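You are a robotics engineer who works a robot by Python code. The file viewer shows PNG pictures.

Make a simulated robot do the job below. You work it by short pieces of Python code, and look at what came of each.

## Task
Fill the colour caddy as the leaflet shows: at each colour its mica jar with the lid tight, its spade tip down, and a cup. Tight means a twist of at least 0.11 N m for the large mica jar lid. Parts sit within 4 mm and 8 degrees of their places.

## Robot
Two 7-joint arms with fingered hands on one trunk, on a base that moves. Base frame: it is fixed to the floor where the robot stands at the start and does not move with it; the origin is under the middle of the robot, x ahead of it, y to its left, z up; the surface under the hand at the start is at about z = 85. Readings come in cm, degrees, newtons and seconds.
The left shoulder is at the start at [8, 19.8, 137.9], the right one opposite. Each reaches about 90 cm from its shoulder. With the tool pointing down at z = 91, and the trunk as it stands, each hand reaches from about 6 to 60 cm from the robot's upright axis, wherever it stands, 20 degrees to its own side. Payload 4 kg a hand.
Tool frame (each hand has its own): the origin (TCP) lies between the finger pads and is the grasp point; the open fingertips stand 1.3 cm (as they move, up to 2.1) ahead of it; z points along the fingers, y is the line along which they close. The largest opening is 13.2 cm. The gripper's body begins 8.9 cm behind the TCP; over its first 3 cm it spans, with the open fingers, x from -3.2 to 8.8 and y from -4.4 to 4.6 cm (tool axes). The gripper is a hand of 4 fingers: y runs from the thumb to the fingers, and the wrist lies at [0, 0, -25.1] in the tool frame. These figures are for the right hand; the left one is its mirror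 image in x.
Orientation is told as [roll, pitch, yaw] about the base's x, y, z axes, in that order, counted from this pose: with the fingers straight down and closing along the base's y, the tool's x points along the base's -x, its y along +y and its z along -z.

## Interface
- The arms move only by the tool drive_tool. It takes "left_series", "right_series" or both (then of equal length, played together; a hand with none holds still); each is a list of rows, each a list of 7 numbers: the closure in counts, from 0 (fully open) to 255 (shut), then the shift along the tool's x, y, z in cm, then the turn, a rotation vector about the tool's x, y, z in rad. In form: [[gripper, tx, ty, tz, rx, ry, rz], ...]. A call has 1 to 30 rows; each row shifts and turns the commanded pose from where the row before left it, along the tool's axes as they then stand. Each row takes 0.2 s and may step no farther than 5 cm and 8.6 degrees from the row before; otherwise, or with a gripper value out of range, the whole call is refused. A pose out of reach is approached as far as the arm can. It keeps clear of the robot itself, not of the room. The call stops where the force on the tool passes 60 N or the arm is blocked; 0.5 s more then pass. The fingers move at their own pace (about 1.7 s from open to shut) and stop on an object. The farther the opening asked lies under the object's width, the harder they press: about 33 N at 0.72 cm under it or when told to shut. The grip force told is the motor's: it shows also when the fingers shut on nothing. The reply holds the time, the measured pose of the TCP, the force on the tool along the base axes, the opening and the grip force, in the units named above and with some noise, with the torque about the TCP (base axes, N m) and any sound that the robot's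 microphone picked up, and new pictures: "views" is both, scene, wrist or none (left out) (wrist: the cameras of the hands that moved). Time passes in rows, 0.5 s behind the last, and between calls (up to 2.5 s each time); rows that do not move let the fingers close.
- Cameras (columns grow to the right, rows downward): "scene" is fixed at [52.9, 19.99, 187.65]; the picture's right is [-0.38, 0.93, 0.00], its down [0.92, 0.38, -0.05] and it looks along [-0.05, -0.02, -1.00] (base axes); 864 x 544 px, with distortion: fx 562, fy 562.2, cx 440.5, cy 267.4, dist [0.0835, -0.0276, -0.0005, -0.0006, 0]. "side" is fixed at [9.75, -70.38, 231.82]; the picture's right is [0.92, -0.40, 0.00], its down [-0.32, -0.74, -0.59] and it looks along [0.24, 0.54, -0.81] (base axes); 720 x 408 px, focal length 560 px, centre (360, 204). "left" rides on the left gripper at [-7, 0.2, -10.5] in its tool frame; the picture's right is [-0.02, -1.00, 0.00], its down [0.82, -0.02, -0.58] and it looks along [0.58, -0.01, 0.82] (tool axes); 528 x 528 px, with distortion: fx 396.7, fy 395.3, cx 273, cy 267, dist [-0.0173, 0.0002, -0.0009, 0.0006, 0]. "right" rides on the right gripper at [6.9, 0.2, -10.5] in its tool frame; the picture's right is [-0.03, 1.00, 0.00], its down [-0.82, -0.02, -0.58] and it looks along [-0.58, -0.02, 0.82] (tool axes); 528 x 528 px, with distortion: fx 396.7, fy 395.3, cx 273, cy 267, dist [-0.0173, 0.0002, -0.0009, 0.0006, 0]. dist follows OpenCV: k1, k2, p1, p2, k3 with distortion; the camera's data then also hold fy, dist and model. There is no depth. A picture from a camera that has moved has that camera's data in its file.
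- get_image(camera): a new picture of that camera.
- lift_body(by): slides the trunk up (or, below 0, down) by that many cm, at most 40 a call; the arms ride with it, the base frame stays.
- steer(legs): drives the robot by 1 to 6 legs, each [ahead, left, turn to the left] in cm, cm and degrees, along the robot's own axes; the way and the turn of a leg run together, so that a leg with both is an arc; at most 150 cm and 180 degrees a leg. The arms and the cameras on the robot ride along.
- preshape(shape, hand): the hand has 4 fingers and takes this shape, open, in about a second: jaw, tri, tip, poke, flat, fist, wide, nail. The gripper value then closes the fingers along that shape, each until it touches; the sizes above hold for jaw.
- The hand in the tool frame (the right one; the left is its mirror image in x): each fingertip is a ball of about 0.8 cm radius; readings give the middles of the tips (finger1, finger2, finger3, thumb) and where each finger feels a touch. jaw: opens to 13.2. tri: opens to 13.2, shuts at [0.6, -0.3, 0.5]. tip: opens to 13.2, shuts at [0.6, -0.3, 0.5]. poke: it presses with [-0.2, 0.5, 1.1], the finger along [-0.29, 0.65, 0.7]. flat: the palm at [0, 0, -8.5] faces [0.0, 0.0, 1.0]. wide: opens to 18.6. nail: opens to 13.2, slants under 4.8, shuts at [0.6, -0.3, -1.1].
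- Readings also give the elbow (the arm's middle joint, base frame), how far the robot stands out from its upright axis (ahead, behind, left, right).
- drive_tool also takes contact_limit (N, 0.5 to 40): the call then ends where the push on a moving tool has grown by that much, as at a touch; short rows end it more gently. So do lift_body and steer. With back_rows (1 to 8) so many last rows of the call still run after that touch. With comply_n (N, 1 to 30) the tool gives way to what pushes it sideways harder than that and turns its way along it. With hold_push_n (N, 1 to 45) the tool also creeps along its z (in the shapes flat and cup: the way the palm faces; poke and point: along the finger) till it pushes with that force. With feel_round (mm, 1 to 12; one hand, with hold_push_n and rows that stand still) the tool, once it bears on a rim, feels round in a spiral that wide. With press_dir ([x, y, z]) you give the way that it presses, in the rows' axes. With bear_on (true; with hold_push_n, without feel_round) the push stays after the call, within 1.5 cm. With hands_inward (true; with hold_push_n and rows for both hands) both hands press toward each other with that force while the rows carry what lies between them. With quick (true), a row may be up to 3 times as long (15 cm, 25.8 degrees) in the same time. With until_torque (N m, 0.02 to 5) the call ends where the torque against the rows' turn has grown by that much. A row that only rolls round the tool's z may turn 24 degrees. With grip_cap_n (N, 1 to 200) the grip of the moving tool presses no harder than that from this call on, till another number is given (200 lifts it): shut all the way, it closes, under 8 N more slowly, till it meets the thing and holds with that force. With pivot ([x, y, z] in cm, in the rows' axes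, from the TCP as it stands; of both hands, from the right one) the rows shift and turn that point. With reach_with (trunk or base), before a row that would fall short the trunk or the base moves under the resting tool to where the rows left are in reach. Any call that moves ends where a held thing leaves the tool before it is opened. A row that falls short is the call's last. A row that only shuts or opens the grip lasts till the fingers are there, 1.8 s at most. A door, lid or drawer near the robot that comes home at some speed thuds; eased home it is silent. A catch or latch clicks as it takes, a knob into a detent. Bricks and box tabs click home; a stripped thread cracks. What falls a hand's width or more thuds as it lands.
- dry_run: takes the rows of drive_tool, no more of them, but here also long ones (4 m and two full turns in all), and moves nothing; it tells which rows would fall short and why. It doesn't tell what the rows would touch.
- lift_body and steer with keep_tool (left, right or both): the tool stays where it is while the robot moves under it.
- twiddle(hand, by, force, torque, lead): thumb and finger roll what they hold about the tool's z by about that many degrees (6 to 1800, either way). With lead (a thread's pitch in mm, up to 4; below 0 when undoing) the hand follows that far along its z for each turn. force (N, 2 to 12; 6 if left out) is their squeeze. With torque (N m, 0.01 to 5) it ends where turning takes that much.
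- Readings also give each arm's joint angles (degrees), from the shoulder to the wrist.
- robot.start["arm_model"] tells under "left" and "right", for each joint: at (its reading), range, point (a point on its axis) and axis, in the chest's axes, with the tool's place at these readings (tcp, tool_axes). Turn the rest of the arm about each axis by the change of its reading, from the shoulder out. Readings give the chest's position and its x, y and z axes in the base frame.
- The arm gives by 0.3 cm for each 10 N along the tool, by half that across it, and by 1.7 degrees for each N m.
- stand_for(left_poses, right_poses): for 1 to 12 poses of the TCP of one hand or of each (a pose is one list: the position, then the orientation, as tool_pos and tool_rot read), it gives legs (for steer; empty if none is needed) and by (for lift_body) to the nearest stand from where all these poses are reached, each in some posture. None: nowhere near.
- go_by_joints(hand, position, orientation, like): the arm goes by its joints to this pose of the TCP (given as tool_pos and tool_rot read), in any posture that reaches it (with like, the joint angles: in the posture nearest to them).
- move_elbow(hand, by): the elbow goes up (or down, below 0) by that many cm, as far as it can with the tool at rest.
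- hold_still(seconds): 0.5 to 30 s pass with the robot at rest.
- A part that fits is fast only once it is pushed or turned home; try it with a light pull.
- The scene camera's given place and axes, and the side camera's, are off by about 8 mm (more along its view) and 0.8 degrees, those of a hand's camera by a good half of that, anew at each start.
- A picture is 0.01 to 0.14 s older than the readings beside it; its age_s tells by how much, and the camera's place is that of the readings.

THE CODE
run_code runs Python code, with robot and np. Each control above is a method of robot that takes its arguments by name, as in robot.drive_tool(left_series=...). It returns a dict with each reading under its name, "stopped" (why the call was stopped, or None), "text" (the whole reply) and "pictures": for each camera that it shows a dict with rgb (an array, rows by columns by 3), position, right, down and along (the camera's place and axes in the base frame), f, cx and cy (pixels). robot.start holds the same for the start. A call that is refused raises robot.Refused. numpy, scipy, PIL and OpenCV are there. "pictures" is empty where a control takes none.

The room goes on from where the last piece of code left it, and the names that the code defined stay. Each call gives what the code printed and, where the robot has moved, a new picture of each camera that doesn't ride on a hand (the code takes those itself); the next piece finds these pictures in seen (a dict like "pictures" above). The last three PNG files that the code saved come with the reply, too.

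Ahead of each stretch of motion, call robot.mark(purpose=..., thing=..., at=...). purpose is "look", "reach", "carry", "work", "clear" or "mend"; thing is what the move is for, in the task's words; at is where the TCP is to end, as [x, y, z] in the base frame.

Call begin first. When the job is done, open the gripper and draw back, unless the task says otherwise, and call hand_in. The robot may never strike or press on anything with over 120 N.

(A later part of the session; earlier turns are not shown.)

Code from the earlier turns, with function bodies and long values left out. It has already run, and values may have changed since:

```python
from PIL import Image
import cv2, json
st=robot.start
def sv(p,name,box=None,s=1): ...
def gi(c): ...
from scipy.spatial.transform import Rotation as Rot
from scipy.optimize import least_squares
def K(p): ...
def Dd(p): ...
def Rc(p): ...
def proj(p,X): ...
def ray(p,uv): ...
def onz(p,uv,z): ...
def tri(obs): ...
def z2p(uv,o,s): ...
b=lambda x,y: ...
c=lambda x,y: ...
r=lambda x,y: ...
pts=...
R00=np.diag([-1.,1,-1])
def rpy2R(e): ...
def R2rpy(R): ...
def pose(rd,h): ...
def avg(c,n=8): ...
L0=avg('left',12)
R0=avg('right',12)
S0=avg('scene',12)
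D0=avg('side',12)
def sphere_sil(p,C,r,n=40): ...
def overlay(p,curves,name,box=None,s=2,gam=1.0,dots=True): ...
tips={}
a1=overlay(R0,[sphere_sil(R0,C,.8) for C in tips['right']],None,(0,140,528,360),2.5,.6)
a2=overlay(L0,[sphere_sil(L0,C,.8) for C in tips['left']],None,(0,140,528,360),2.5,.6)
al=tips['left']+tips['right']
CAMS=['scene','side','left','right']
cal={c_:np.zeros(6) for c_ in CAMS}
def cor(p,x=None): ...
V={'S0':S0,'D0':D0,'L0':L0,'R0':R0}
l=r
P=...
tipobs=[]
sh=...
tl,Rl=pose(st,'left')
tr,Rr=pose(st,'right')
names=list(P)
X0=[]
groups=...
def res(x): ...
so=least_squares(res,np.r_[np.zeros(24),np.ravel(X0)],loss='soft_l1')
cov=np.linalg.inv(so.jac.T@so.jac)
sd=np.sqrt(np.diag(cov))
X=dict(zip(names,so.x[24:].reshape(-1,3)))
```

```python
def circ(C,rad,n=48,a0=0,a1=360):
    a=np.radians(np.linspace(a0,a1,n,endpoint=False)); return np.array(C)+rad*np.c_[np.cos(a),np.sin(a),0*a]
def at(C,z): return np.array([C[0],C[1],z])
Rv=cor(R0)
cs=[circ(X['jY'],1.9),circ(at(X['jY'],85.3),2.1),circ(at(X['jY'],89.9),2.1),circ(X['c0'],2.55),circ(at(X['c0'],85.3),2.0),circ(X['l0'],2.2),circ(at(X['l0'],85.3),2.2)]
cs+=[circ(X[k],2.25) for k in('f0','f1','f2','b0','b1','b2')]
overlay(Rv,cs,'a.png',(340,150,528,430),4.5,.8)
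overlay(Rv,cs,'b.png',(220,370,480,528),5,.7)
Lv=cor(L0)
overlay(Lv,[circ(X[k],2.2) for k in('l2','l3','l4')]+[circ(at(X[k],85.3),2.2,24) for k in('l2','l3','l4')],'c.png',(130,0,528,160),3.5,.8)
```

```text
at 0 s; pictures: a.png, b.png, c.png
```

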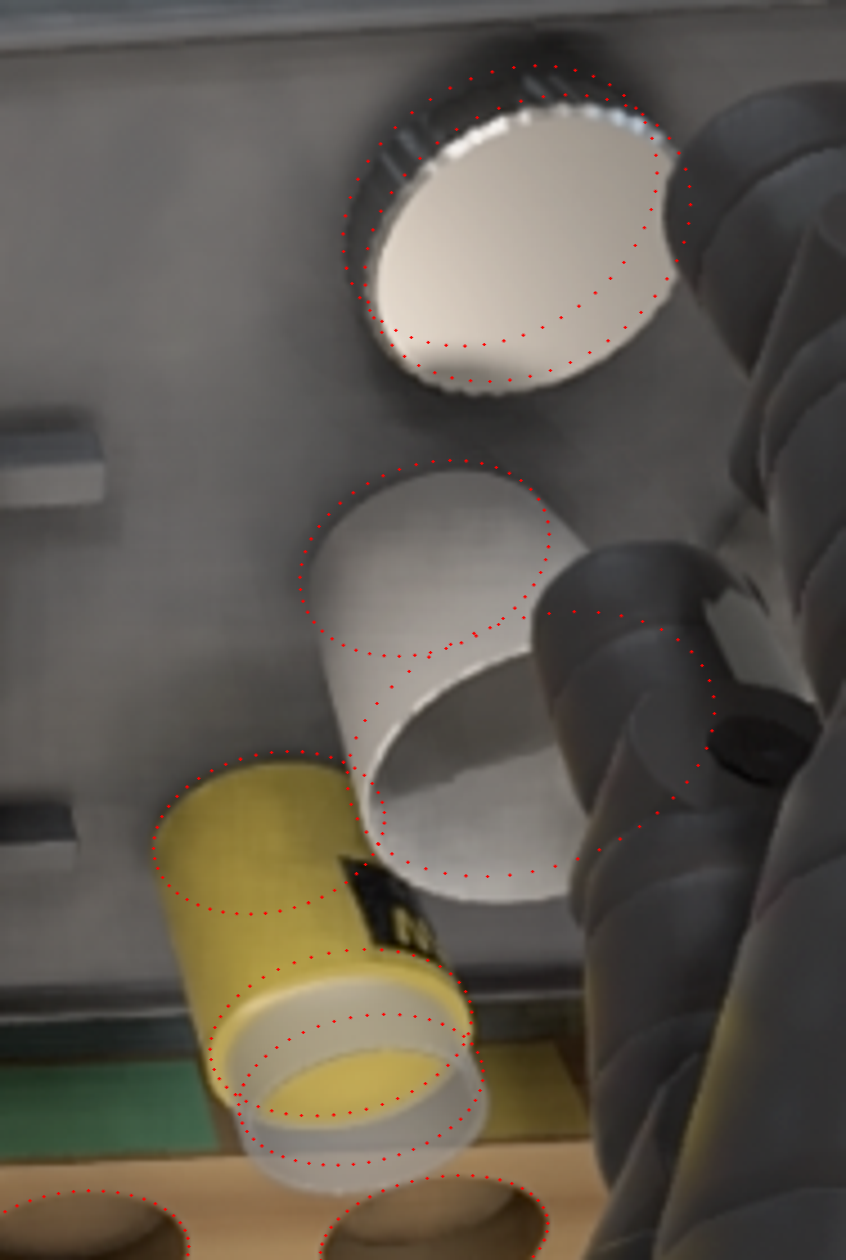

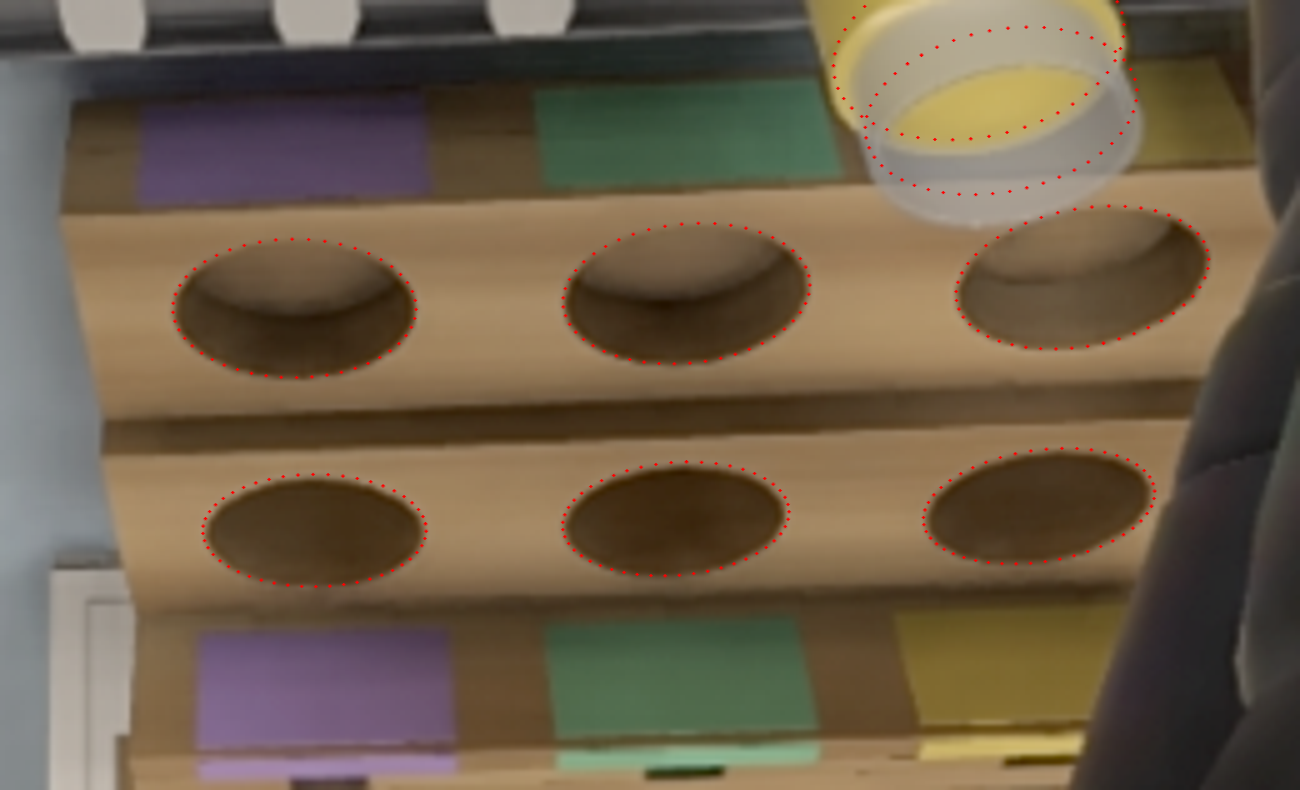

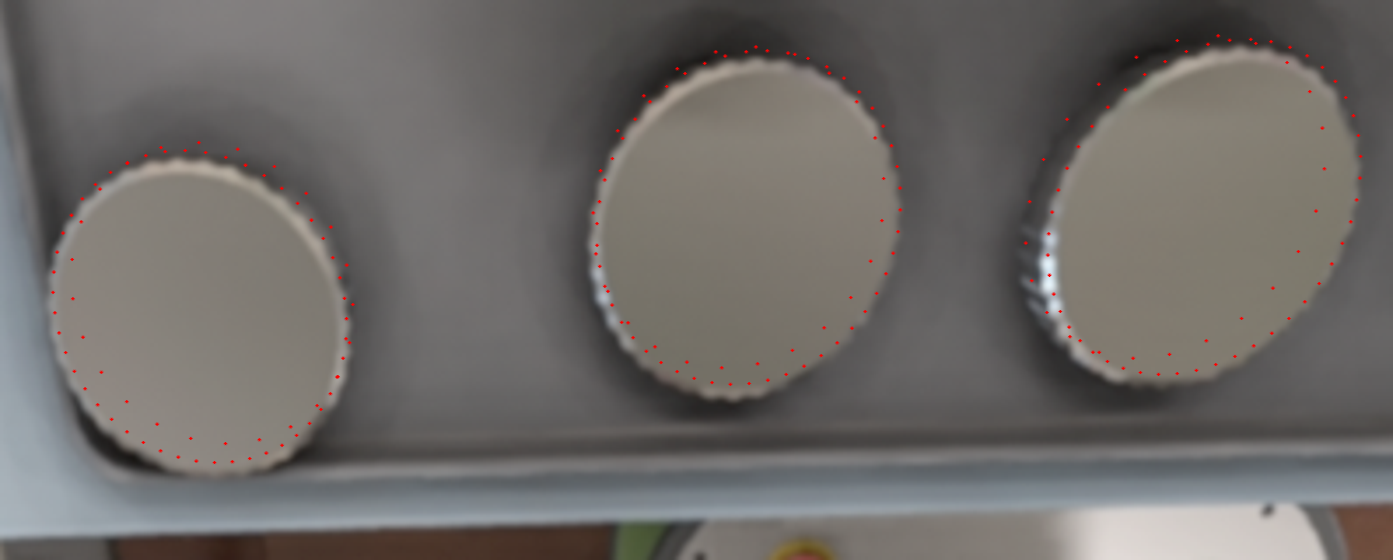

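```python
from scipy.ndimage import map_coordinates, gaussian_filter1d
PR={}; PRI={}   # parameters and priors
def par(k,v,s=None):
    PR[k]=float(v)
    if s is not None: PRI[k]=(float(v),s)
for c_ in CAMS:
    sg=[.6,.6,.9,.6,.6,.6] if c_ in('scene','side') else [.3,.3,.4,.35,.35,.35]
    for i in range(6): PR[f'{c_}{i}']=cal[c_][i]; PRI[f'{c_}{i}']=(0,sg[i])
def addview(n,p,sp=.05,sr=.07):
    V[n]=p
    if p['cam'] in('left','right'):
        for i in range(6): par(f'{n}_{i}',0,sp if i<3 else sr)
addview('L0',L0); addview('R0',R0)
def W(n,Q=None):
    Q=PR if Q is None else Q
    p=V[n] if isinstance(n,str) else n
    x=np.array([Q[f"{p['cam']}{i}"] for i in range(6)])
    if isinstance(n,str) and f'{n}_0' in Q: x=x+np.array([Q[f'{n}_{i}'] for i in range(6)])
    return cor(p,x)
par('cx',71.43,2);par('cy',12.0,2);par('cyaw',2.35,2);par('pitch',7.2,.2);par('df',-6.63,.3);par('ds',4.5,.3)
par('zf',87.83,1);par('zb',88.62,1);par('zs',91.6,1);par('rf',2.25,.2);par('rb',2.2,.2);par('zff',86.2,1)
par('zt',85.3,.5);par('zl',86.7,1);par('rl',2.2,.2);par('zj',91.4,1);par('rn',1.9,.2);par('rj',2.08,.2);par('zc',90.3,1);par('rc',2.55,.2);par('rcb',1.95,.2);par('dtray',.3,.2);par('zsh',90.2,1)
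for k in('jY','jO','jG','jP','jV','c0','c1','c2','c3','c4','l0','l1','l2','l3','l4'): par(k+'x',X[k][0],1);par(k+'y',X[k][1],1)
def cad(u,i,z,Q=None):
    Q=PR if Q is None else Q
    a=np.radians(Q['cyaw']); v=(i-2)*Q['pitch']
    return np.array([Q['cx']+u*np.cos(a)-v*np.sin(a),Q['cy']+u*np.sin(a)+v*np.cos(a),z])
def ent(k,Q=None):
    Q=PR if Q is None else Q
    if k in XE: return XE[k](Q)
    off=Q['dtray'] if k[:2] in('jO','c4') else 0
    if k[0]=='f': return cad(Q['df'],int(k[1]),Q['zff'] if k[2:]=='b' else Q['zf'],Q),Q['rf']
    if k[0]=='b': return cad(0,int(k[1]),Q['zb'],Q),Q['rb']
    xy=[Q[k[:2]+'x'],Q[k[:2]+'y']]; t=k[0]+k[2:]
    z,rr={'j':('zj','rn'),'jb':('zt','rj'),'js':('zsh','rj'),'c':('zc','rc'),'cb':('zt','rcb'),'l':('zl','rl'),'lb':('zt','rl')}[t]
    return np.array(xy+[Q[z]-off]),Q[rr]
XE={}
def edges(p,C,rad,a0=0,a1=360,n=36,w=3,sign=0,minstr=2.0):
    Xs=circ(C,rad,n,a0,a1); uv=proj(p,Xs); uo=proj(p,circ(C,rad+.01,n,a0,a1)); ut=proj(p,circ(C,rad,n,a0+.5,a1+.5))
    t=ut-uv; t/=np.linalg.norm(t,axis=1)[:,None]; nr=np.c_[t[:,1],-t[:,0]]; nr*=np.sign(np.sum(nr*(uo-uv),1))[:,None]
    s=np.arange(-w-1,w+1.01,.25); out=[]; im=p['rgb'].astype(float)
    for q,nn,tt in zip(uv,nr,t):
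        if not(4<q[0]<im.shape[1]-5 and 4<q[1]<im.shape[0]-5): continue
        pr=0
        for dt in(-.7,0,.7):
            g=q+np.outer(s,nn)+dt*tt; pr=pr+np.array([map_coordinates(im[...,ch],[g[:,1],g[:,0]],order=1) for ch in range(3)])/3
        d=gaussian_filter1d(pr,2,axis=1,order=1)*4
        m=np.linalg.norm(d,axis=0)/1.732 if sign==0 else sign*d.mean(0)
        i=np.argmax(m[4:-4])+4
        if m[i]<minstr or i in(4,len(s)-5): continue
        den=m[i-1]-2*m[i]+m[i+1]; e=0.5*(m[i-1]-m[i+1])/den if den<0 else 0
        out.append(q+(s[i]+.25*e)*nn)
    return np.array(out).reshape(-1,2)
def cres(p,uv,C,rad):
    uv=np.array(uv,float); n=len(uv)
    Y=onz(p,np.r_[uv,uv+[.2,0],uv+[0,.2]],C[2]); d=np.linalg.norm(Y[:,:2]-C[:2],axis=1)-rad
    g=np.hypot(d[n:2*n]-d[:n],d[2*n:]-d[:n])/.2
    return d[:n]/g
EO={}  # (view,entity)->(uv,sigma)
PO=[]  # (view, fn(Q)->X, uv, sigma)
for v,Xt,uv,s in tipobs: PO.append((v,(lambda Q,Xt=Xt:Xt),uv,s*1.3))
for k in('tipY','tipG','endY','endG','estop','led'):
    for i in range(3): par(f'{k}_{i}',X[k][i],5)
    for v,uv in P[k]: PO.append((v,(lambda Q,k=k:np.array([Q[f'{k}_{i}'] for i in range(3)])),uv,.7 if v[0] in'SD' else 1.2))
for k in('s0','s4'):
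    for v,uv in P[k]: PO.append((v,(lambda Q,k=k:cad(Q['ds'],int(k[1]),Q['zs'],Q)),uv,.5))
XR=[]
def solve(show=True,free=None):
    ks=list(PR) if free is None else free
    def f(x):
        Q=dict(PR); Q.update(zip(ks,x)); Wv={n:W(n,Q) for n in V}; o=[[(Q[k]-m)/s for k,(m,s) in PRI.items()]]
        for (v,k),(uv,s) in EO.items():
            if len(uv): 
                e=cres(Wv[v],uv,*ent(k,Q)); e=np.sign(e)*.5*np.sqrt(np.log1p((e/.5)**2)); o.append(e/s)
        for v,fn,uv,s in PO: o.append((proj(Wv[v],fn(Q))[0]-uv)/s)
        for fn in XR: o.append(np.atleast_1d(fn(Q,Wv)))
        return np.concatenate(o)
    so=least_squares(f,[PR[k] for k in ks],x_scale=.1,max_nfev=12)
    PR.update(zip(ks,so.x)); global SD; SD=dict(zip(ks,np.sqrt(np.diag(np.linalg.inv(so.jac.T@so.jac)))))
    if show: print('cost',so.cost,' '.join(f'{k}={PR[k]:.2f}({SD[k]:.2f})' for k in ks if '_' not in k))
def obs(v,k,a0=0,a1=360,w=2,sign=0,n=None,s=None):
    n=n or max(6,int((a1-a0)/10)); uv=edges(W(v),*ent(k),a0,a1,n,w,sign)
    EO[(v,k)]=(uv,s or (.7 if v[0] in'SD' else 1.0))
def obs0(w):
    for i in range(5):
        for t in 'fb':
            for v in('S0','D0'): obs(v,f'{t}{i}',w=1.5,sign=1)
            if i<3: obs('R0',f'{t}{i}',w=2,sign=1)
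    for i in range(3): obs('R0',f'f{i}b',-45,45,w=w+1,sign=-1)
    for k in('l0','l1','l2','l3'): obs('S0',k,w=1.5,sign=-1)
    obs('D0','l3',-80,100,w=1.5,sign=-1)
    for k in('l2','l3','l4'): obs('L0',k,w=w,sign=-1)
    obs('R0','l0',-130,30,w=w,sign=-1)
    for k in('c0','c1','c2','c3'): obs('S0',k,w=1.5,sign=-1)
    obs('R0','c0',-150,10,w=w); obs('R0','c0b',140,260,w=w,sign=-1)
    obs('R0','jYb',170,260,w=w,sign=-1); obs('R0','jY',-90,70,w=w)
    for k in('jG','jP','jV'): obs('S0',k+'s',w=1.5,sign=-1)
    obs('S0','jYs',-130,50,w=1.5,sign=-1)
for w in(4,2):
    obs0(w); solve(w==2)
def showfit(v,name,box,s,gam=.8,extra=[]):
    return overlay(W(v),[circ(*ent(k)) for (vv,k) in EO if vv==v]+[uv for (vv,k),(uv,_) in EO.items() if vv==v and len(uv)]+extra,name,box,s,gam)
showfit('R0','a.png',(340,150,528,450),4.5)
showfit('S0','b.png',(260,200,610,440),4,extra=[circ(*ent(k)) for k in('jO','jOb','c4','c4b','l4')])
showfit('D0','c.png',(300,130,480,290),6,extra=[circ(*ent(k),24) for k in('jO','jOb','c4','c4b','jY','jYb','jP','jPb','jG','c3')])
print({f'{v}{k}':round(float(np.median(np.abs(cres(W(v),uv,*ent(k))))),2) for (v,k),(uv,_) in EO.items() if len(uv)})
```

```text
cost 50.828431809081195 scene0=-0.04(0.33) scene1=-0.12(0.39) scene2=0.79(0.22) scene3=0.55(0.23) scene4=-0.42(0.19) scene5=-0.09(0.13) side0=0.07(0.48) side1=0.21(0.47) side2=0.27(0.44) side3=0.14(0.15) side4=0.24(0.16) side5=-0.05(0.17) left0=0.00(0.09) left1=0.20(0.08) left2=0.42(0.08) left3=-0.02(0.24) left4=0.13(0.23) left5=0.10(0.20) right0=0.07(0.07) right1=-0.11(0.08) right2=0.20(0.08) right3=0.18(0.18) right4=0.07(0.13) right5=-0.22(0.13) cx=71.40(0.10) cy=12.14(0.08) cyaw=2.59(0.13) pitch=7.22(0.02) df=-6.63(0.03) ds=4.53(0.07) zf=87.75(0.11) zb=88.55(0.12) zs=91.56(0.21) rf=2.23(0.01) rb=2.17(0.01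) zff=86.20(0.12) zt=85.54(0.11) zl=86.58(0.08) rl=2.23(0.01) zj=91.53(0.10) rn=1.93(0.07) rj=2.09(0.02) zc=90.54(0.08) rc=2.60(0.01) rcb=2.01(0.05) dtray=0.30(0.20) zsh=90.40(0.52) jYx=55.57(0.07) jYy=7.52(0.08) jOx=61.36(1.00) jOy=43.42(1.00) jGx=54.95(0.07) jGy=29.34(0.09) jPx=55.52(0.07) jPy=16.16(0.06) jVx=55.22(0.07) jVy=22.73(0.06) c0x=49.37(0.06) c0y=9.24(0.05) c1x=49.07(0.06) c1y=15.84(0.05) c2x=48.77(0.06) c2y=22.44(0.06) c3x=48.48(0.06) c3y=29.04(0.06) c4x=49.66(1.00) c4y=43.46(1.00) l0x=43.18(0.06) l0y=9.01(0.05) l1x=42.92(0.06) l1y=15.60(0.05) l2x=42.61(0.06) l2y=22.18(0.05) l3x=42.28(0.06) l3y=28.77(0.05) l4x=40.89(0.07) l4y=36.78(0.06)
{'S0f0': 0.05, 'D0f0': 0.12, 'R0f0': 0.07, 'S0b0': 0.05, 'D0b0': 0.11, 'R0b0': 0.11, 'S0f1': 0.05, 'D0f1': 0.07, 'R0f1': 0.07, 'S0b1': 0.07, 'D0b1': 0.13, 'R0b1': 0.09, 'S0f2': 0.08, 'D0f2': 0.07, 'R0f2': 0.13, 'S0b2': 0.08, 'D0b2': 0.08, 'R0b2': 0.08, 'S0f3': 0.09, 'D0f3': 0.08, 'S0b3': 0.06, 'D0b3': 0.12, 'S0f4': 0.09, 'D0f4': 0.13, 'S0b4': 0.07, 'D0b4': 0.11, 'R0f0b': 1.37, 'R0f1b': 1.22, 'R0f2b': 0.29, 'S0l0': 0.14, 'S0l1': 0.23, 'S0l2': 0.15, 'S0l3': 0.22, 'D0l3': 0.19, 'L0l2': 0.19, 'L0l3': 0.1, 'L0l4': 0.17, 'R0l0': 0.53, 'S0c0': 0.07, 'S0c1': 0.08, 'S0c2': 0.09, 'S0c3': 0.06, 'R0c0': 0.51, 'R0c0b': 0.25, 'R0jYb': 0.1, 'R0jY': 0.22, 'S0jGs': 0.05, 'S0jPs': 0.09, 'S0jVs': 0.08, 'S0jYs': 0.08}
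at 0 s; pictures: a.png, b.png, c.png
```

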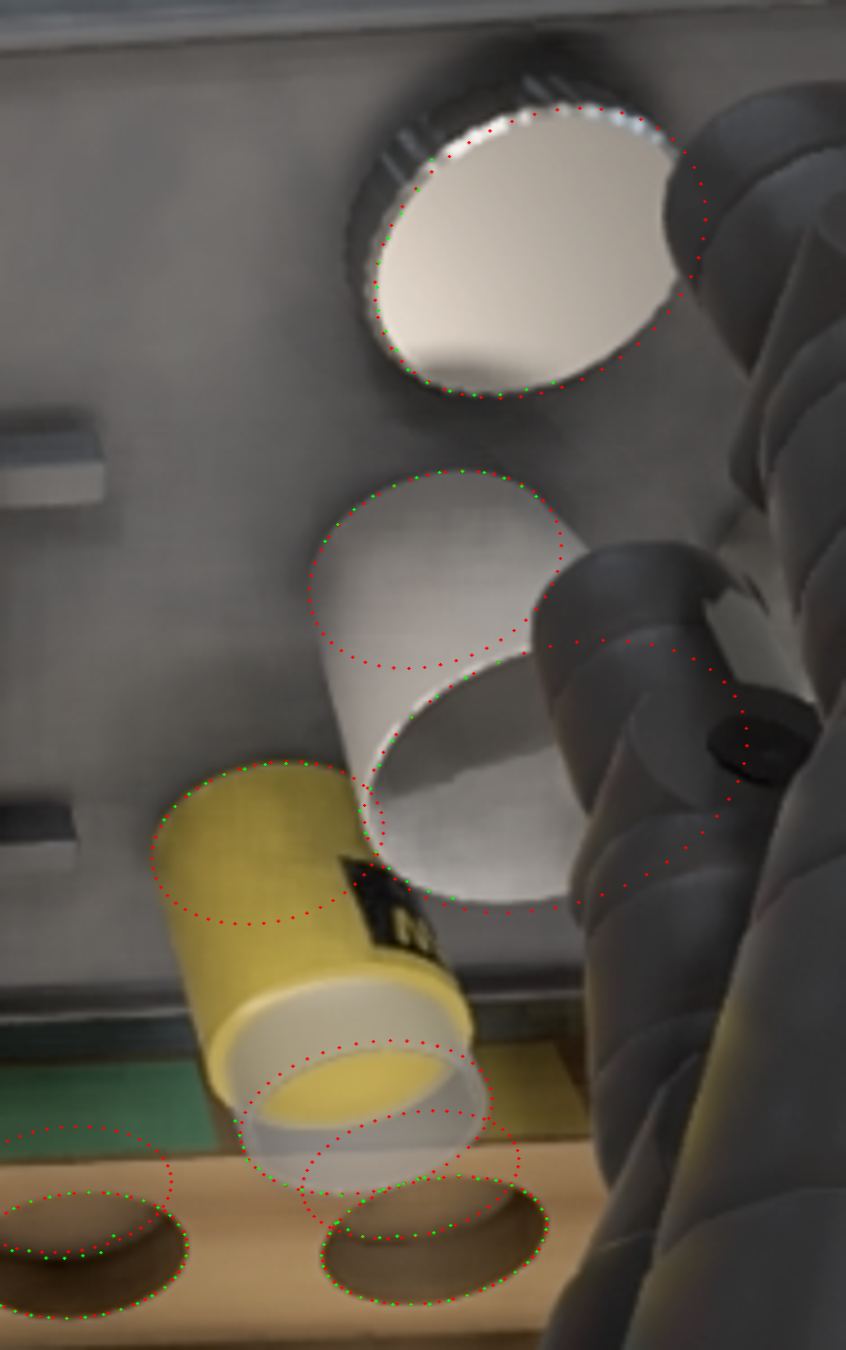

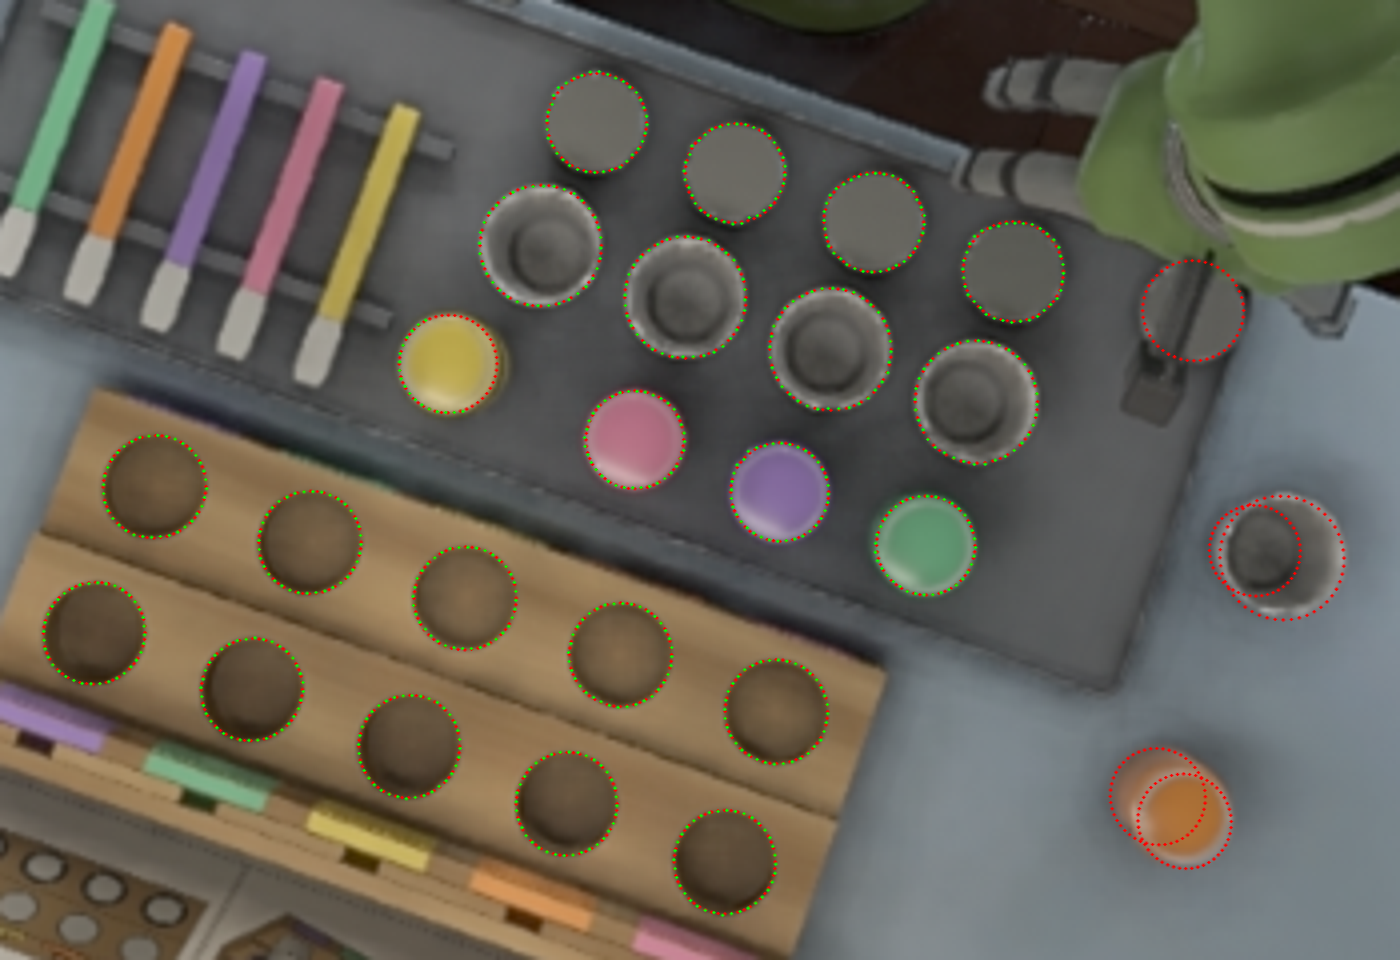

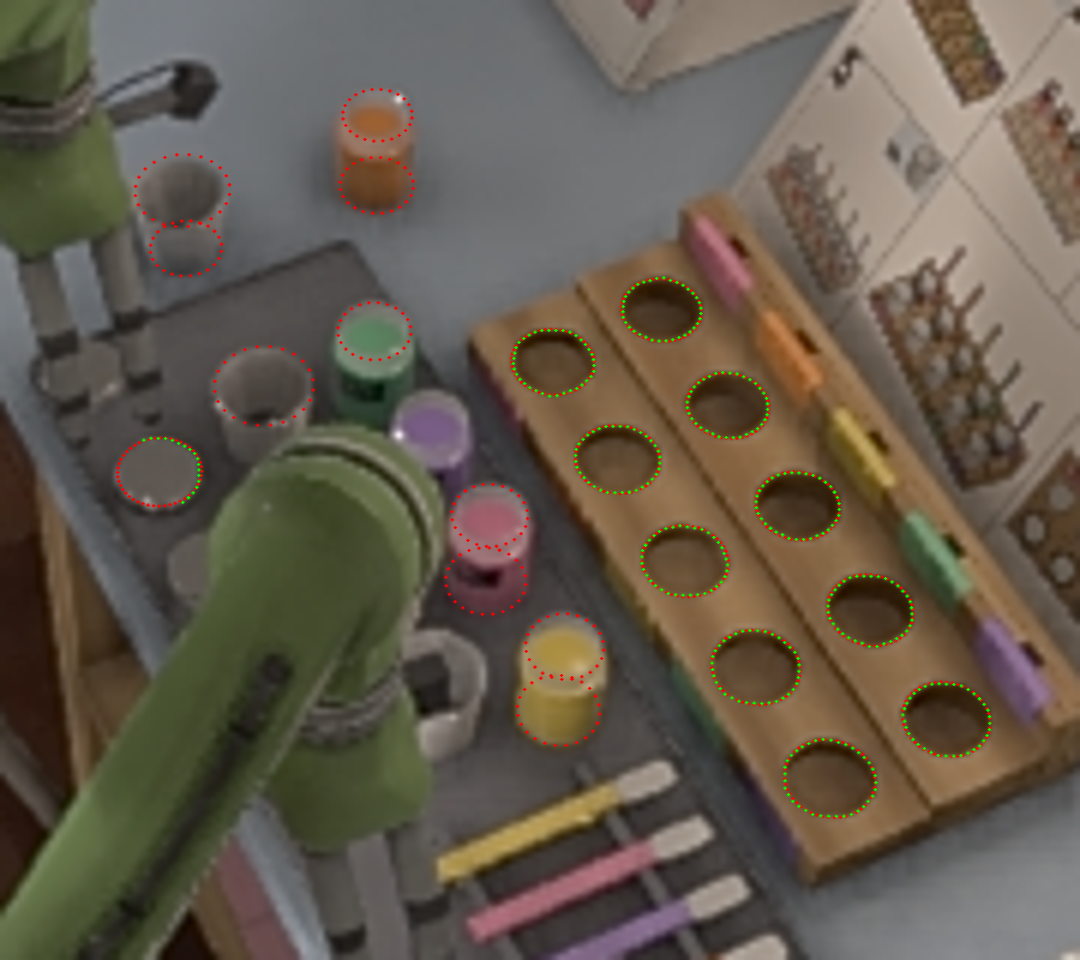

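```python
def line(A,B,n=30): return np.linspace(A,B,n)
Sv=W('S0'); Dv=W('D0'); Rv=W('R0')
def tocad(Xw):
    a=np.radians(PR['cyaw']); d=np.atleast_2d(Xw)-[PR['cx'],PR['cy'],0]
    return np.c_[d[:,0]*np.cos(a)+d[:,1]*np.sin(a),-d[:,0]*np.sin(a)+d[:,1]*np.cos(a),d[:,2]]
def rect(p,z,u0,u1,v0,v1,s=30,gam=.8):
    uu,vv=np.meshgrid(np.arange(u1,u0,-1/s),np.arange(v1,v0,-1/s),indexing='ij')
    a=np.radians(PR['cyaw']); Xw=np.c_[(PR['cx']+uu*np.cos(a)-vv*np.sin(a)).ravel(),(PR['cy']+uu*np.sin(a)+vv*np.cos(a)).ravel(),np.full(uu.size,z)]
    m=proj(p,Xw).reshape(*uu.shape,2).astype(np.float32)
    im=cv2.remap((255*(p['rgb']/255.)**gam).astype(np.uint8),m[...,0],m[...,1],cv2.INTER_CUBIC)
    for u in range(int(np.ceil(u0)),int(u1)+1):
        y=int(round((u1-u)*s)); cv2.line(im,(0,y),(25,y),(255,0,0),1); cv2.putText(im,str(u),(28,y+4),0,.4,(255,0,0))
        for x in range(60,im.shape[1],30): cv2.circle(im,(x,y),0,(255,0,0),-1)
    return im
Image.fromarray(np.vstack([rect(p,91.56,1,8,-19,19,36) for p in(Sv,Dv,Rv)])).save('a.png')
bb=lambda x,y:z2p((x,y),(220,370),5)
print('wall foot',tocad(onz(Rv,[bb(300,608),bb(900,596)],88.55)))
print('wall top front',tocad(onz(Rv,[bb(300,748),bb(700,737),bb(1000,724)],91.56)))
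print('step',tocad(onz(Rv,[bb(300,450),bb(900,428)],88.55)),tocad(onz(Rv,[bb(300,206),bb(700,187)],87.75)))
dd=lambda x,y:z2p((x,y),(400,85),6)
print('leaf BR',tri([(Sv,(238,385)),(Dv,dd(537,1066))]))
print('leaf TR',tri([(Sv,(117.5,527)),(Dv,dd(926,645))]))
print('leaf BL',onz(Sv,[(461.5,464)],85.2), 'TL',onz(Dv,[dd(411,62)],112))
print('table edge',onz(Sv,[(40,71),(839,354)],85.1))
print('cloth box',tri([(Sv,(230,247)),(Dv,c(796,915))]), onz(Sv,[(110,488)],93))
print('printer',onz(Sv,[(247,178),(228,232),(226,146)],93))
print('base',onz(Sv,[(440,198),(480,205),(375,150)],15))
print('shelf',onz(Rv,[r(300,142),r(700,100)],40),onz(Rv,[r(300,142),r(700,100)],20),onz(Rv,[r(300,142),r(700,100)],60))
sv(D0,'b.png',(180,180,480,408),4)
```

```text
wall foot [[  3.04 -14.89  88.55]
 [  3.4   -2.31  88.55]]
wall top front [[  2.36 -14.89  91.56]
 [  2.41  -7.07  91.56]
 [  2.28  -1.28  91.56]]
step [[ -3.24 -14.53  88.55]
 [ -3.24  -3.1   88.55]] [[ -9.87 -14.14  87.75]
 [ -9.95  -7.15  87.75]]
leaf BR (array([80.06, -8.45, 85.14]), [array([-0.1,  0.1]), array([-0.1,  0. ])])
leaf TR (array([ 94.86,  -7.83, 111.32]), [array([-0.9,  1. ]), array([-0.5,  0.2])])
leaf BL [[77.72 33.37 85.2 ]] TL [[ 92.45  33.72 112.  ]]
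table edge [[ 41.79 -62.91  85.1 ]
 [ 34.82  86.34  85.1 ]]
cloth box (array([ 58.84, -17.53,  92.04]), [array([-5.5,  4.8]), array([-4.3,  0.5])]) [[ 99.96 -18.16  93.  ]]
printer [[ 46.   -18.65  93.  ]
 [ 55.54 -17.94  93.  ]
 [ 42.37 -23.95  93.  ]]
base [[ 23.45   6.35  15.  ]
 [ 20.8   18.58  15.  ]
 [ 17.29 -17.91  15.  ]]
shelf [[ 45.49 -14.65  40.  ]
 [ 42.17  27.79  40.  ]] [[ 49.45 -18.22  20.  ]
 [ 45.18  36.53  20.  ]] [[ 41.52 -11.07  60.  ]
 [ 39.16  19.05  60.  ]]
at 0 s; pictures: a.png, b.png
```

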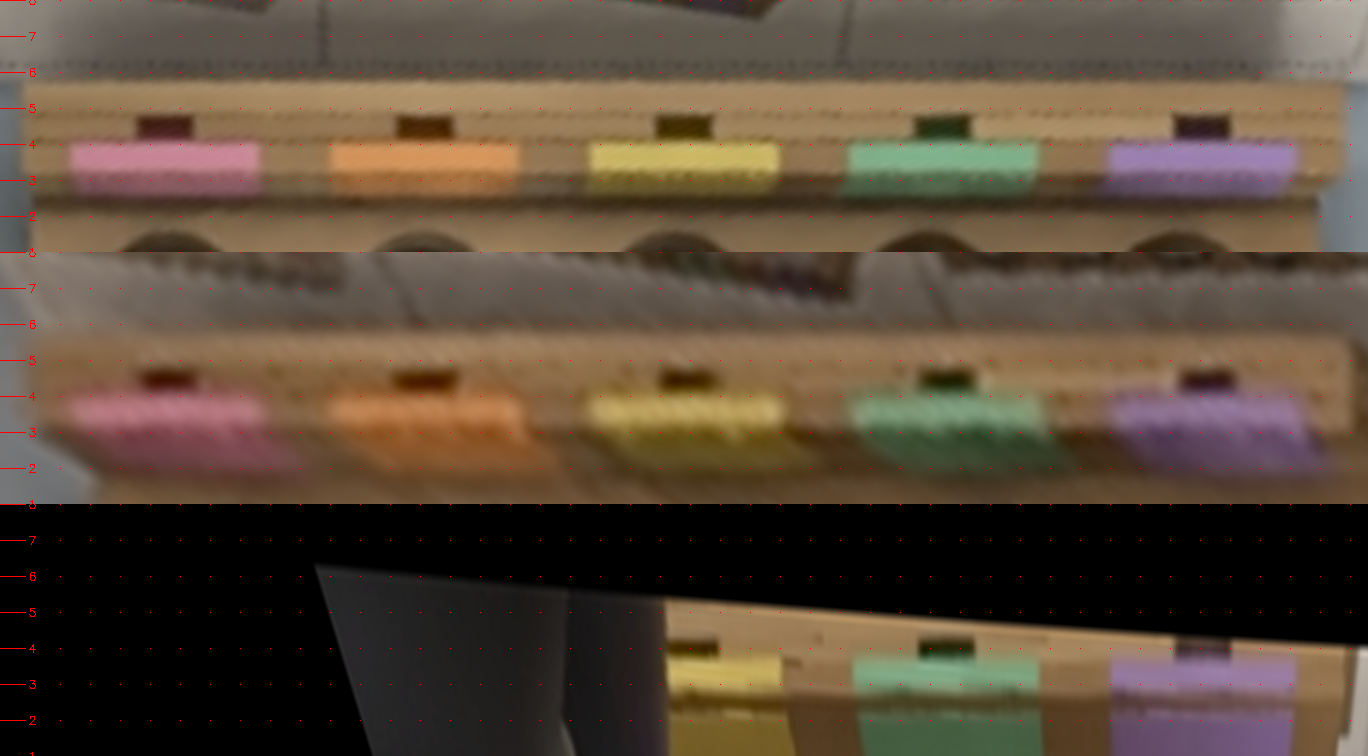

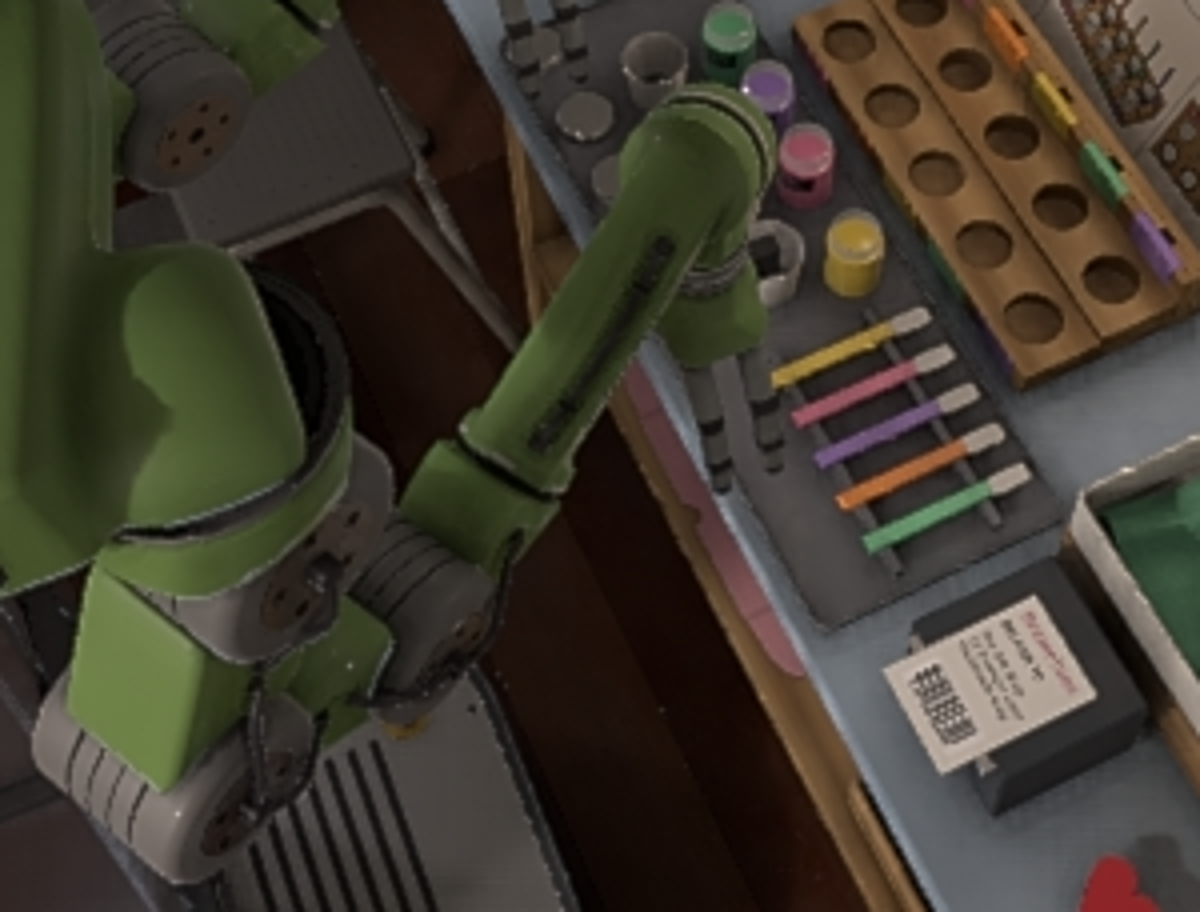

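```python
AM=st['arm_model']
def fk(h,q,allp=False):
    m=AM[h]; R=np.eye(3); t=np.zeros(3); pts=[]; axs=[]
    for i in range(7):
        a=np.array(m['axis'][i]); a=a/np.linalg.norm(a); p=np.array(m['point'][i])
        pts.append(R@p+t); axs.append(R@a)
        Ri=Rot.from_rotvec(a*np.radians(q[i]-m['at'][i])).as_matrix()
        t=t+R@(p-Ri@p); R=R@Ri
    T=R@np.array(m['tcp'])+t; A=R@np.array(m['tool_axes']).T
    return (T,A,np.array(pts),np.array(axs)) if allp else (T,A)
def ik(h,pos,R,chest,q0=None,hd=0,mg=3):
    Z=Rot.from_euler('z',hd,degrees=True).as_matrix(); p=Z.T@(np.array(pos)-chest); R=Z.T@R
    rg=np.array(AM[h]['range']); q0=np.array(AM[h]['at'] if q0 is None else q0,float); lo=rg[:,0]+mg; hi=rg[:,1]-mg
    q=np.clip(q0,lo,hi)
    for it in range(80):
        T,A,pts,axs=fk(h,q,True); e=np.r_[p-T,20*Rot.from_matrix(R@A.T).as_rotvec()]
        if np.linalg.norm(e)<.01: break
        J=np.r_[np.cross(axs,T-pts).T,20*axs.T]; act=np.ones(7,bool)
        for _ in range(3):
            Ja=J*act; dq=np.degrees(Ja.T@np.linalg.solve(Ja@Ja.T+.5*np.eye(6),e))
            bad=((q<=lo)&(dq<0))|((q>=hi)&(dq>0))
            if not bad.any(): break
            act&=~bad
        dq*=min(1,15/max(np.abs(dq).max(),1e-9)); q=np.clip(q+dq,lo,hi)
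    return q,np.linalg.norm(e),Z@pts[3]+chest
Y0=PR['cyaw']
def RT(yaw=0,tilt=0,roll=0):
    # tool down, leaned forward (fingers toward +x) by tilt, yawed, rolled about own z
    return Rot.from_euler('z',yaw,degrees=True).as_matrix()@Rot.from_euler('y',-tilt,degrees=True).as_matrix()@R00@Rot.from_euler('z',roll,degrees=True).as_matrix()
tests={'right':[([55.5,7.5,89],RT()),([55,29.3,89],RT()),([55,29.3,100],RT()),(cad(0,0,90),RT()),(cad(0,0,100),RT()),(cad(0,2,90),RT()),(cad(0,2,100),RT()),([43,9,87],RT()),([42.6,22,87],RT()),([49,-13,87],RT(0,45,180)),([49,1,87],RT(0,45,180)),(cad(4.5,0,96),RT(0,45)),(cad(4.5,4,96),RT(0,45)),(cad(4.5,4,105),RT(0,45))],
'left':[([61.4,43.4,89],RT()),([55.5,16,89],RT()),(cad(0,3,90),RT()),(cad(0,3,100),RT()),(cad(0,4,100),RT()),(cad(0,2,95),RT()),([41,36.8,87],RT()),([42.3,28.8,87],RT())]}
for ch in([12,13,138],[12,13,130],[15,13,138],[15,13,132],[18,13,138]):
    print(ch)
    for h in tests:
        for p_,R_ in tests[h]:
            q,e,el=ik(h,p_,R_,np.array(ch,float))
            if e>.1 or ch==[15,13,132]: print('  ',h,np.round(p_,0),q.round(0),round(e,1),el.round(0))
print(robot.stand_for(right_poses=[list(p_)+list(R2rpy(R_)) for p_,R_ in tests['right'][1:13]],left_poses=[list(p_)+list(R2rpy(R_)) for p_,R_ in tests['left']]))
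```

```text
[12, 13, 138]
   right [ 49 -13  87] [  5. -63.  42. 101. 161.  43. -98.] 3.3 [  2.  -5. 113.]
[12, 13, 130]
   right [ 49 -13  87] [  12.  -35.   -2.  144.  161.   76. -121.] 2.6 [  3.  -3. 101.]
[15, 13, 138]
   right [ 49 -13  87] [  5. -63.  33. 109. 161.  41. -97.] 3.4 [  3.  -5. 114.]
[15, 13, 132]
   right [56.  8. 89.] [-24. -20.  54.  81. 114. 155.  48.] 0.0 [ 29.  -4. 104.]
   right [55. 29. 89.] [-48.  16.  26.  69. 121. 147.  79.] 0.0 [ 35.   7. 106.]
   right [ 55.  29. 100.] [-48.   8.  67.  42. 110. 159.  68.] 0.0 [ 36.   8. 115.]
   right [72. -2. 90.] [ -5.  13.  40.  56. 126. 140.  41.] 0.0 [ 42.  -5. 109.]
   right [ 72.  -2. 100.] [ -5.  11.  65.  40. 112. 157.  27.] 0.0 [ 43.  -5. 115.]
   right [71. 12. 90.] [-21.  23.  29.  56. 127. 138.  59.] 0.0 [ 43.   1. 109.]
   right [ 71.  12. 100.] [-21.  21.  53.  42. 113. 156.  44.] 0.0 [ 44.   2. 115.]
   right [43  9 87] [-38. -36.  46. 105. 115. 154.  63.] 0.0 [ 20.  -9. 103.]
   right [43. 22. 87.] [-56. -15.  40.  91. 113. 157.  78.] 0.0 [ 26.  -2. 102.]
   right [ 49 -13  87] [   7.  -63.   30.  124.  161.   55. -107.] 3.3 [  2.  -4. 108.]
   right [49  1 87] [-43. -63.  37. 117. 127.  70. -57.] 0.0 [  9. -20. 108.]
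   right [77. -2. 96.] [ -8.  -4.  25. 100. 147.  92.  69.] 0.0 [ 31.  -6. 101.]
   right [75. 27. 96.] [-44.  20.  17.  76. 121.  95. 102.] 0.0 [ 36.   6. 105.]
   right [ 75.  27. 105.] [-44.  22.  26.  77. 115. 109.  89.] 0.0 [ 38.   8. 108.]
   left [61. 43. 89.] [  16.  -21.   74.   53.   50. -134.  124.] 0.0 [ 32.  35. 109.]
   left [56. 16. 89.] [ -27.  -34.   86.   51.   47. -130.  164.] 0.0 [ 28.  30. 111.]
   left [71. 19. 90.] [ -15.    8.   63.   29.   44. -125.  149.] 0.0 [ 42.  28. 113.]
   left [ 71.  19. 100.] [ -15.   11.   74.   26.   57. -144.  162.] 0.0 [ 42.  27. 118.]
   left [ 71.  27. 100.] [  -7.    5.   79.   28.   58. -146.  156.] 0.0 [ 41.  30. 117.]
   left [71. 12. 95.] [ -23.   17.   63.   22.   46. -129.  159.] 0.0 [ 43.  24. 117.]
   left [41. 37. 87.] [  13.  -62.   61.  107.   50. -134.  127.] 0.0 [ 11.  30. 107.]
   left [42. 29. 87.] [ -11.  -62.   65.  103.   49. -133.  150.] 0.0 [ 13.  35. 108.]
[18, 13, 138]
   right [ 49 -13  87] [  5. -63.  23. 117. 161.  38. -96.] 3.6 [  3.  -5. 115.]
{'stopped': None, 'text': 'legs: [[15.0, 7.5, 0.0]]\nby: 0.0', 'legs': [[15.0, 7.5, 0.0]], 'by': 0.0, 'pictures': {}}
at 0 s; pictures: scene, side
```

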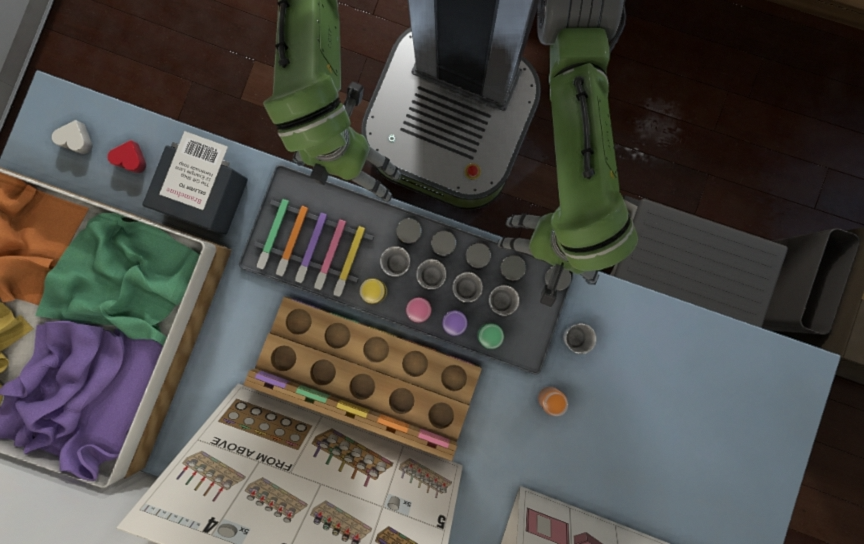

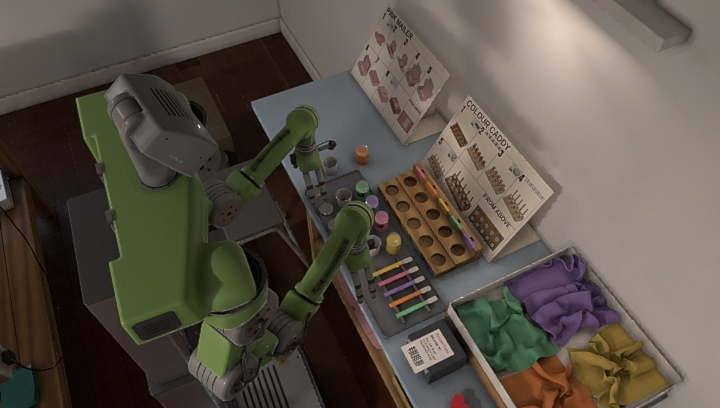

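```python
LOG=[]
def brief(o,hs=('left','right')):
    print('t',o.get('t'),'stopped',o['stopped'])
    for h in hs:
        if h+'_tool_pos' in o:
            print(h,'pos',o[h+'_tool_pos'],'rot',o[h+'_tool_rot'],'F',o[h+'_contact_force'],'T',o[h+'_ft_torque'],'gap',o[h+'_finger_gap'],'grip',o[h+'_finger_force'])
            print('   tips',o[h+'_fingertips'],'q',o[h+'_joint angles'])
    known=('t:','left_','right_','trunk','robot x','stands','chest')
    for ln in o['text'].split('\n'):
        if not ln.startswith(known) or 'touch' in ln or 'mean' in ln: print('  >',ln)
robot.mark(purpose='reach',thing='yellow mica jar',at=[50.8,10.4,98.7])
o=robot.steer(legs=[[12,13,0]]); LOG.append(o)
print(o['text'])
L1=avg('left'); R1=avg('right')
sv(L1,'l.png',s=1.5); sv(R1,'r.png',s=1.5)
```

```text
t: 2.7
left_tool_pos: [50.95, 45.32, 98.55]
left_tool_rot: [0.1, 0.2, 0.0]
left_contact_force: [0.2, 0.2, 0.2]
left_ft_torque: [-0.03, 0.0, -0.01]
left_finger_gap: 13.16
left_finger_force: 0.1
left_shape: jaw
left_fingertips: [[-1.8, 7.45, 0.5], [1.84, 7.41, 0.51], [1.78, -7.35, 0.53], [-1.81, -7.45, 0.46]]
left_joint angles: [21.8, -40.5, 85.6, 67.5, 60.0, -147.9, 128.2]
left_elbow: [23.04, 34.14, 115.63]
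right_tool_pos: [50.97, 10.57, 98.68]
right_tool_rot: [-0.2, 0.2, 0.2]
right_contact_force: [0.7, 0.1, -0.9]
right_ft_torque: [0.01, -0.02, 0.02]
right_finger_gap: 13.23
right_finger_force: 0.0
right_shape: jaw
right_fingertips: [[1.79, 7.39, 0.56], [-1.78, 7.4, 0.46], [-1.79, -7.4, 0.46], [1.83, -7.45, 0.46]]
right_joint angles: [-29.2, -27.2, 70.6, 74.4, 106.7, 163.0, 45.8]
right_elbow: [25.58, -3.47, 112.85]
trunk travel left (down, up): [-78.5, 5.5]
robot x, y, heading: [12.04, 12.75, 0.2]
stands out: [48.5, 27.5, 40.6, 31.1]
chest position: [12.38, 13.23, 137.55]
chest axes: [[1.0, 0.0014, -0.0028], [-0.0014, 1.0, -0.002], [0.0028, 0.002, 1.0]]
at 3 s; pictures: scene, side, l.png, r.png
```

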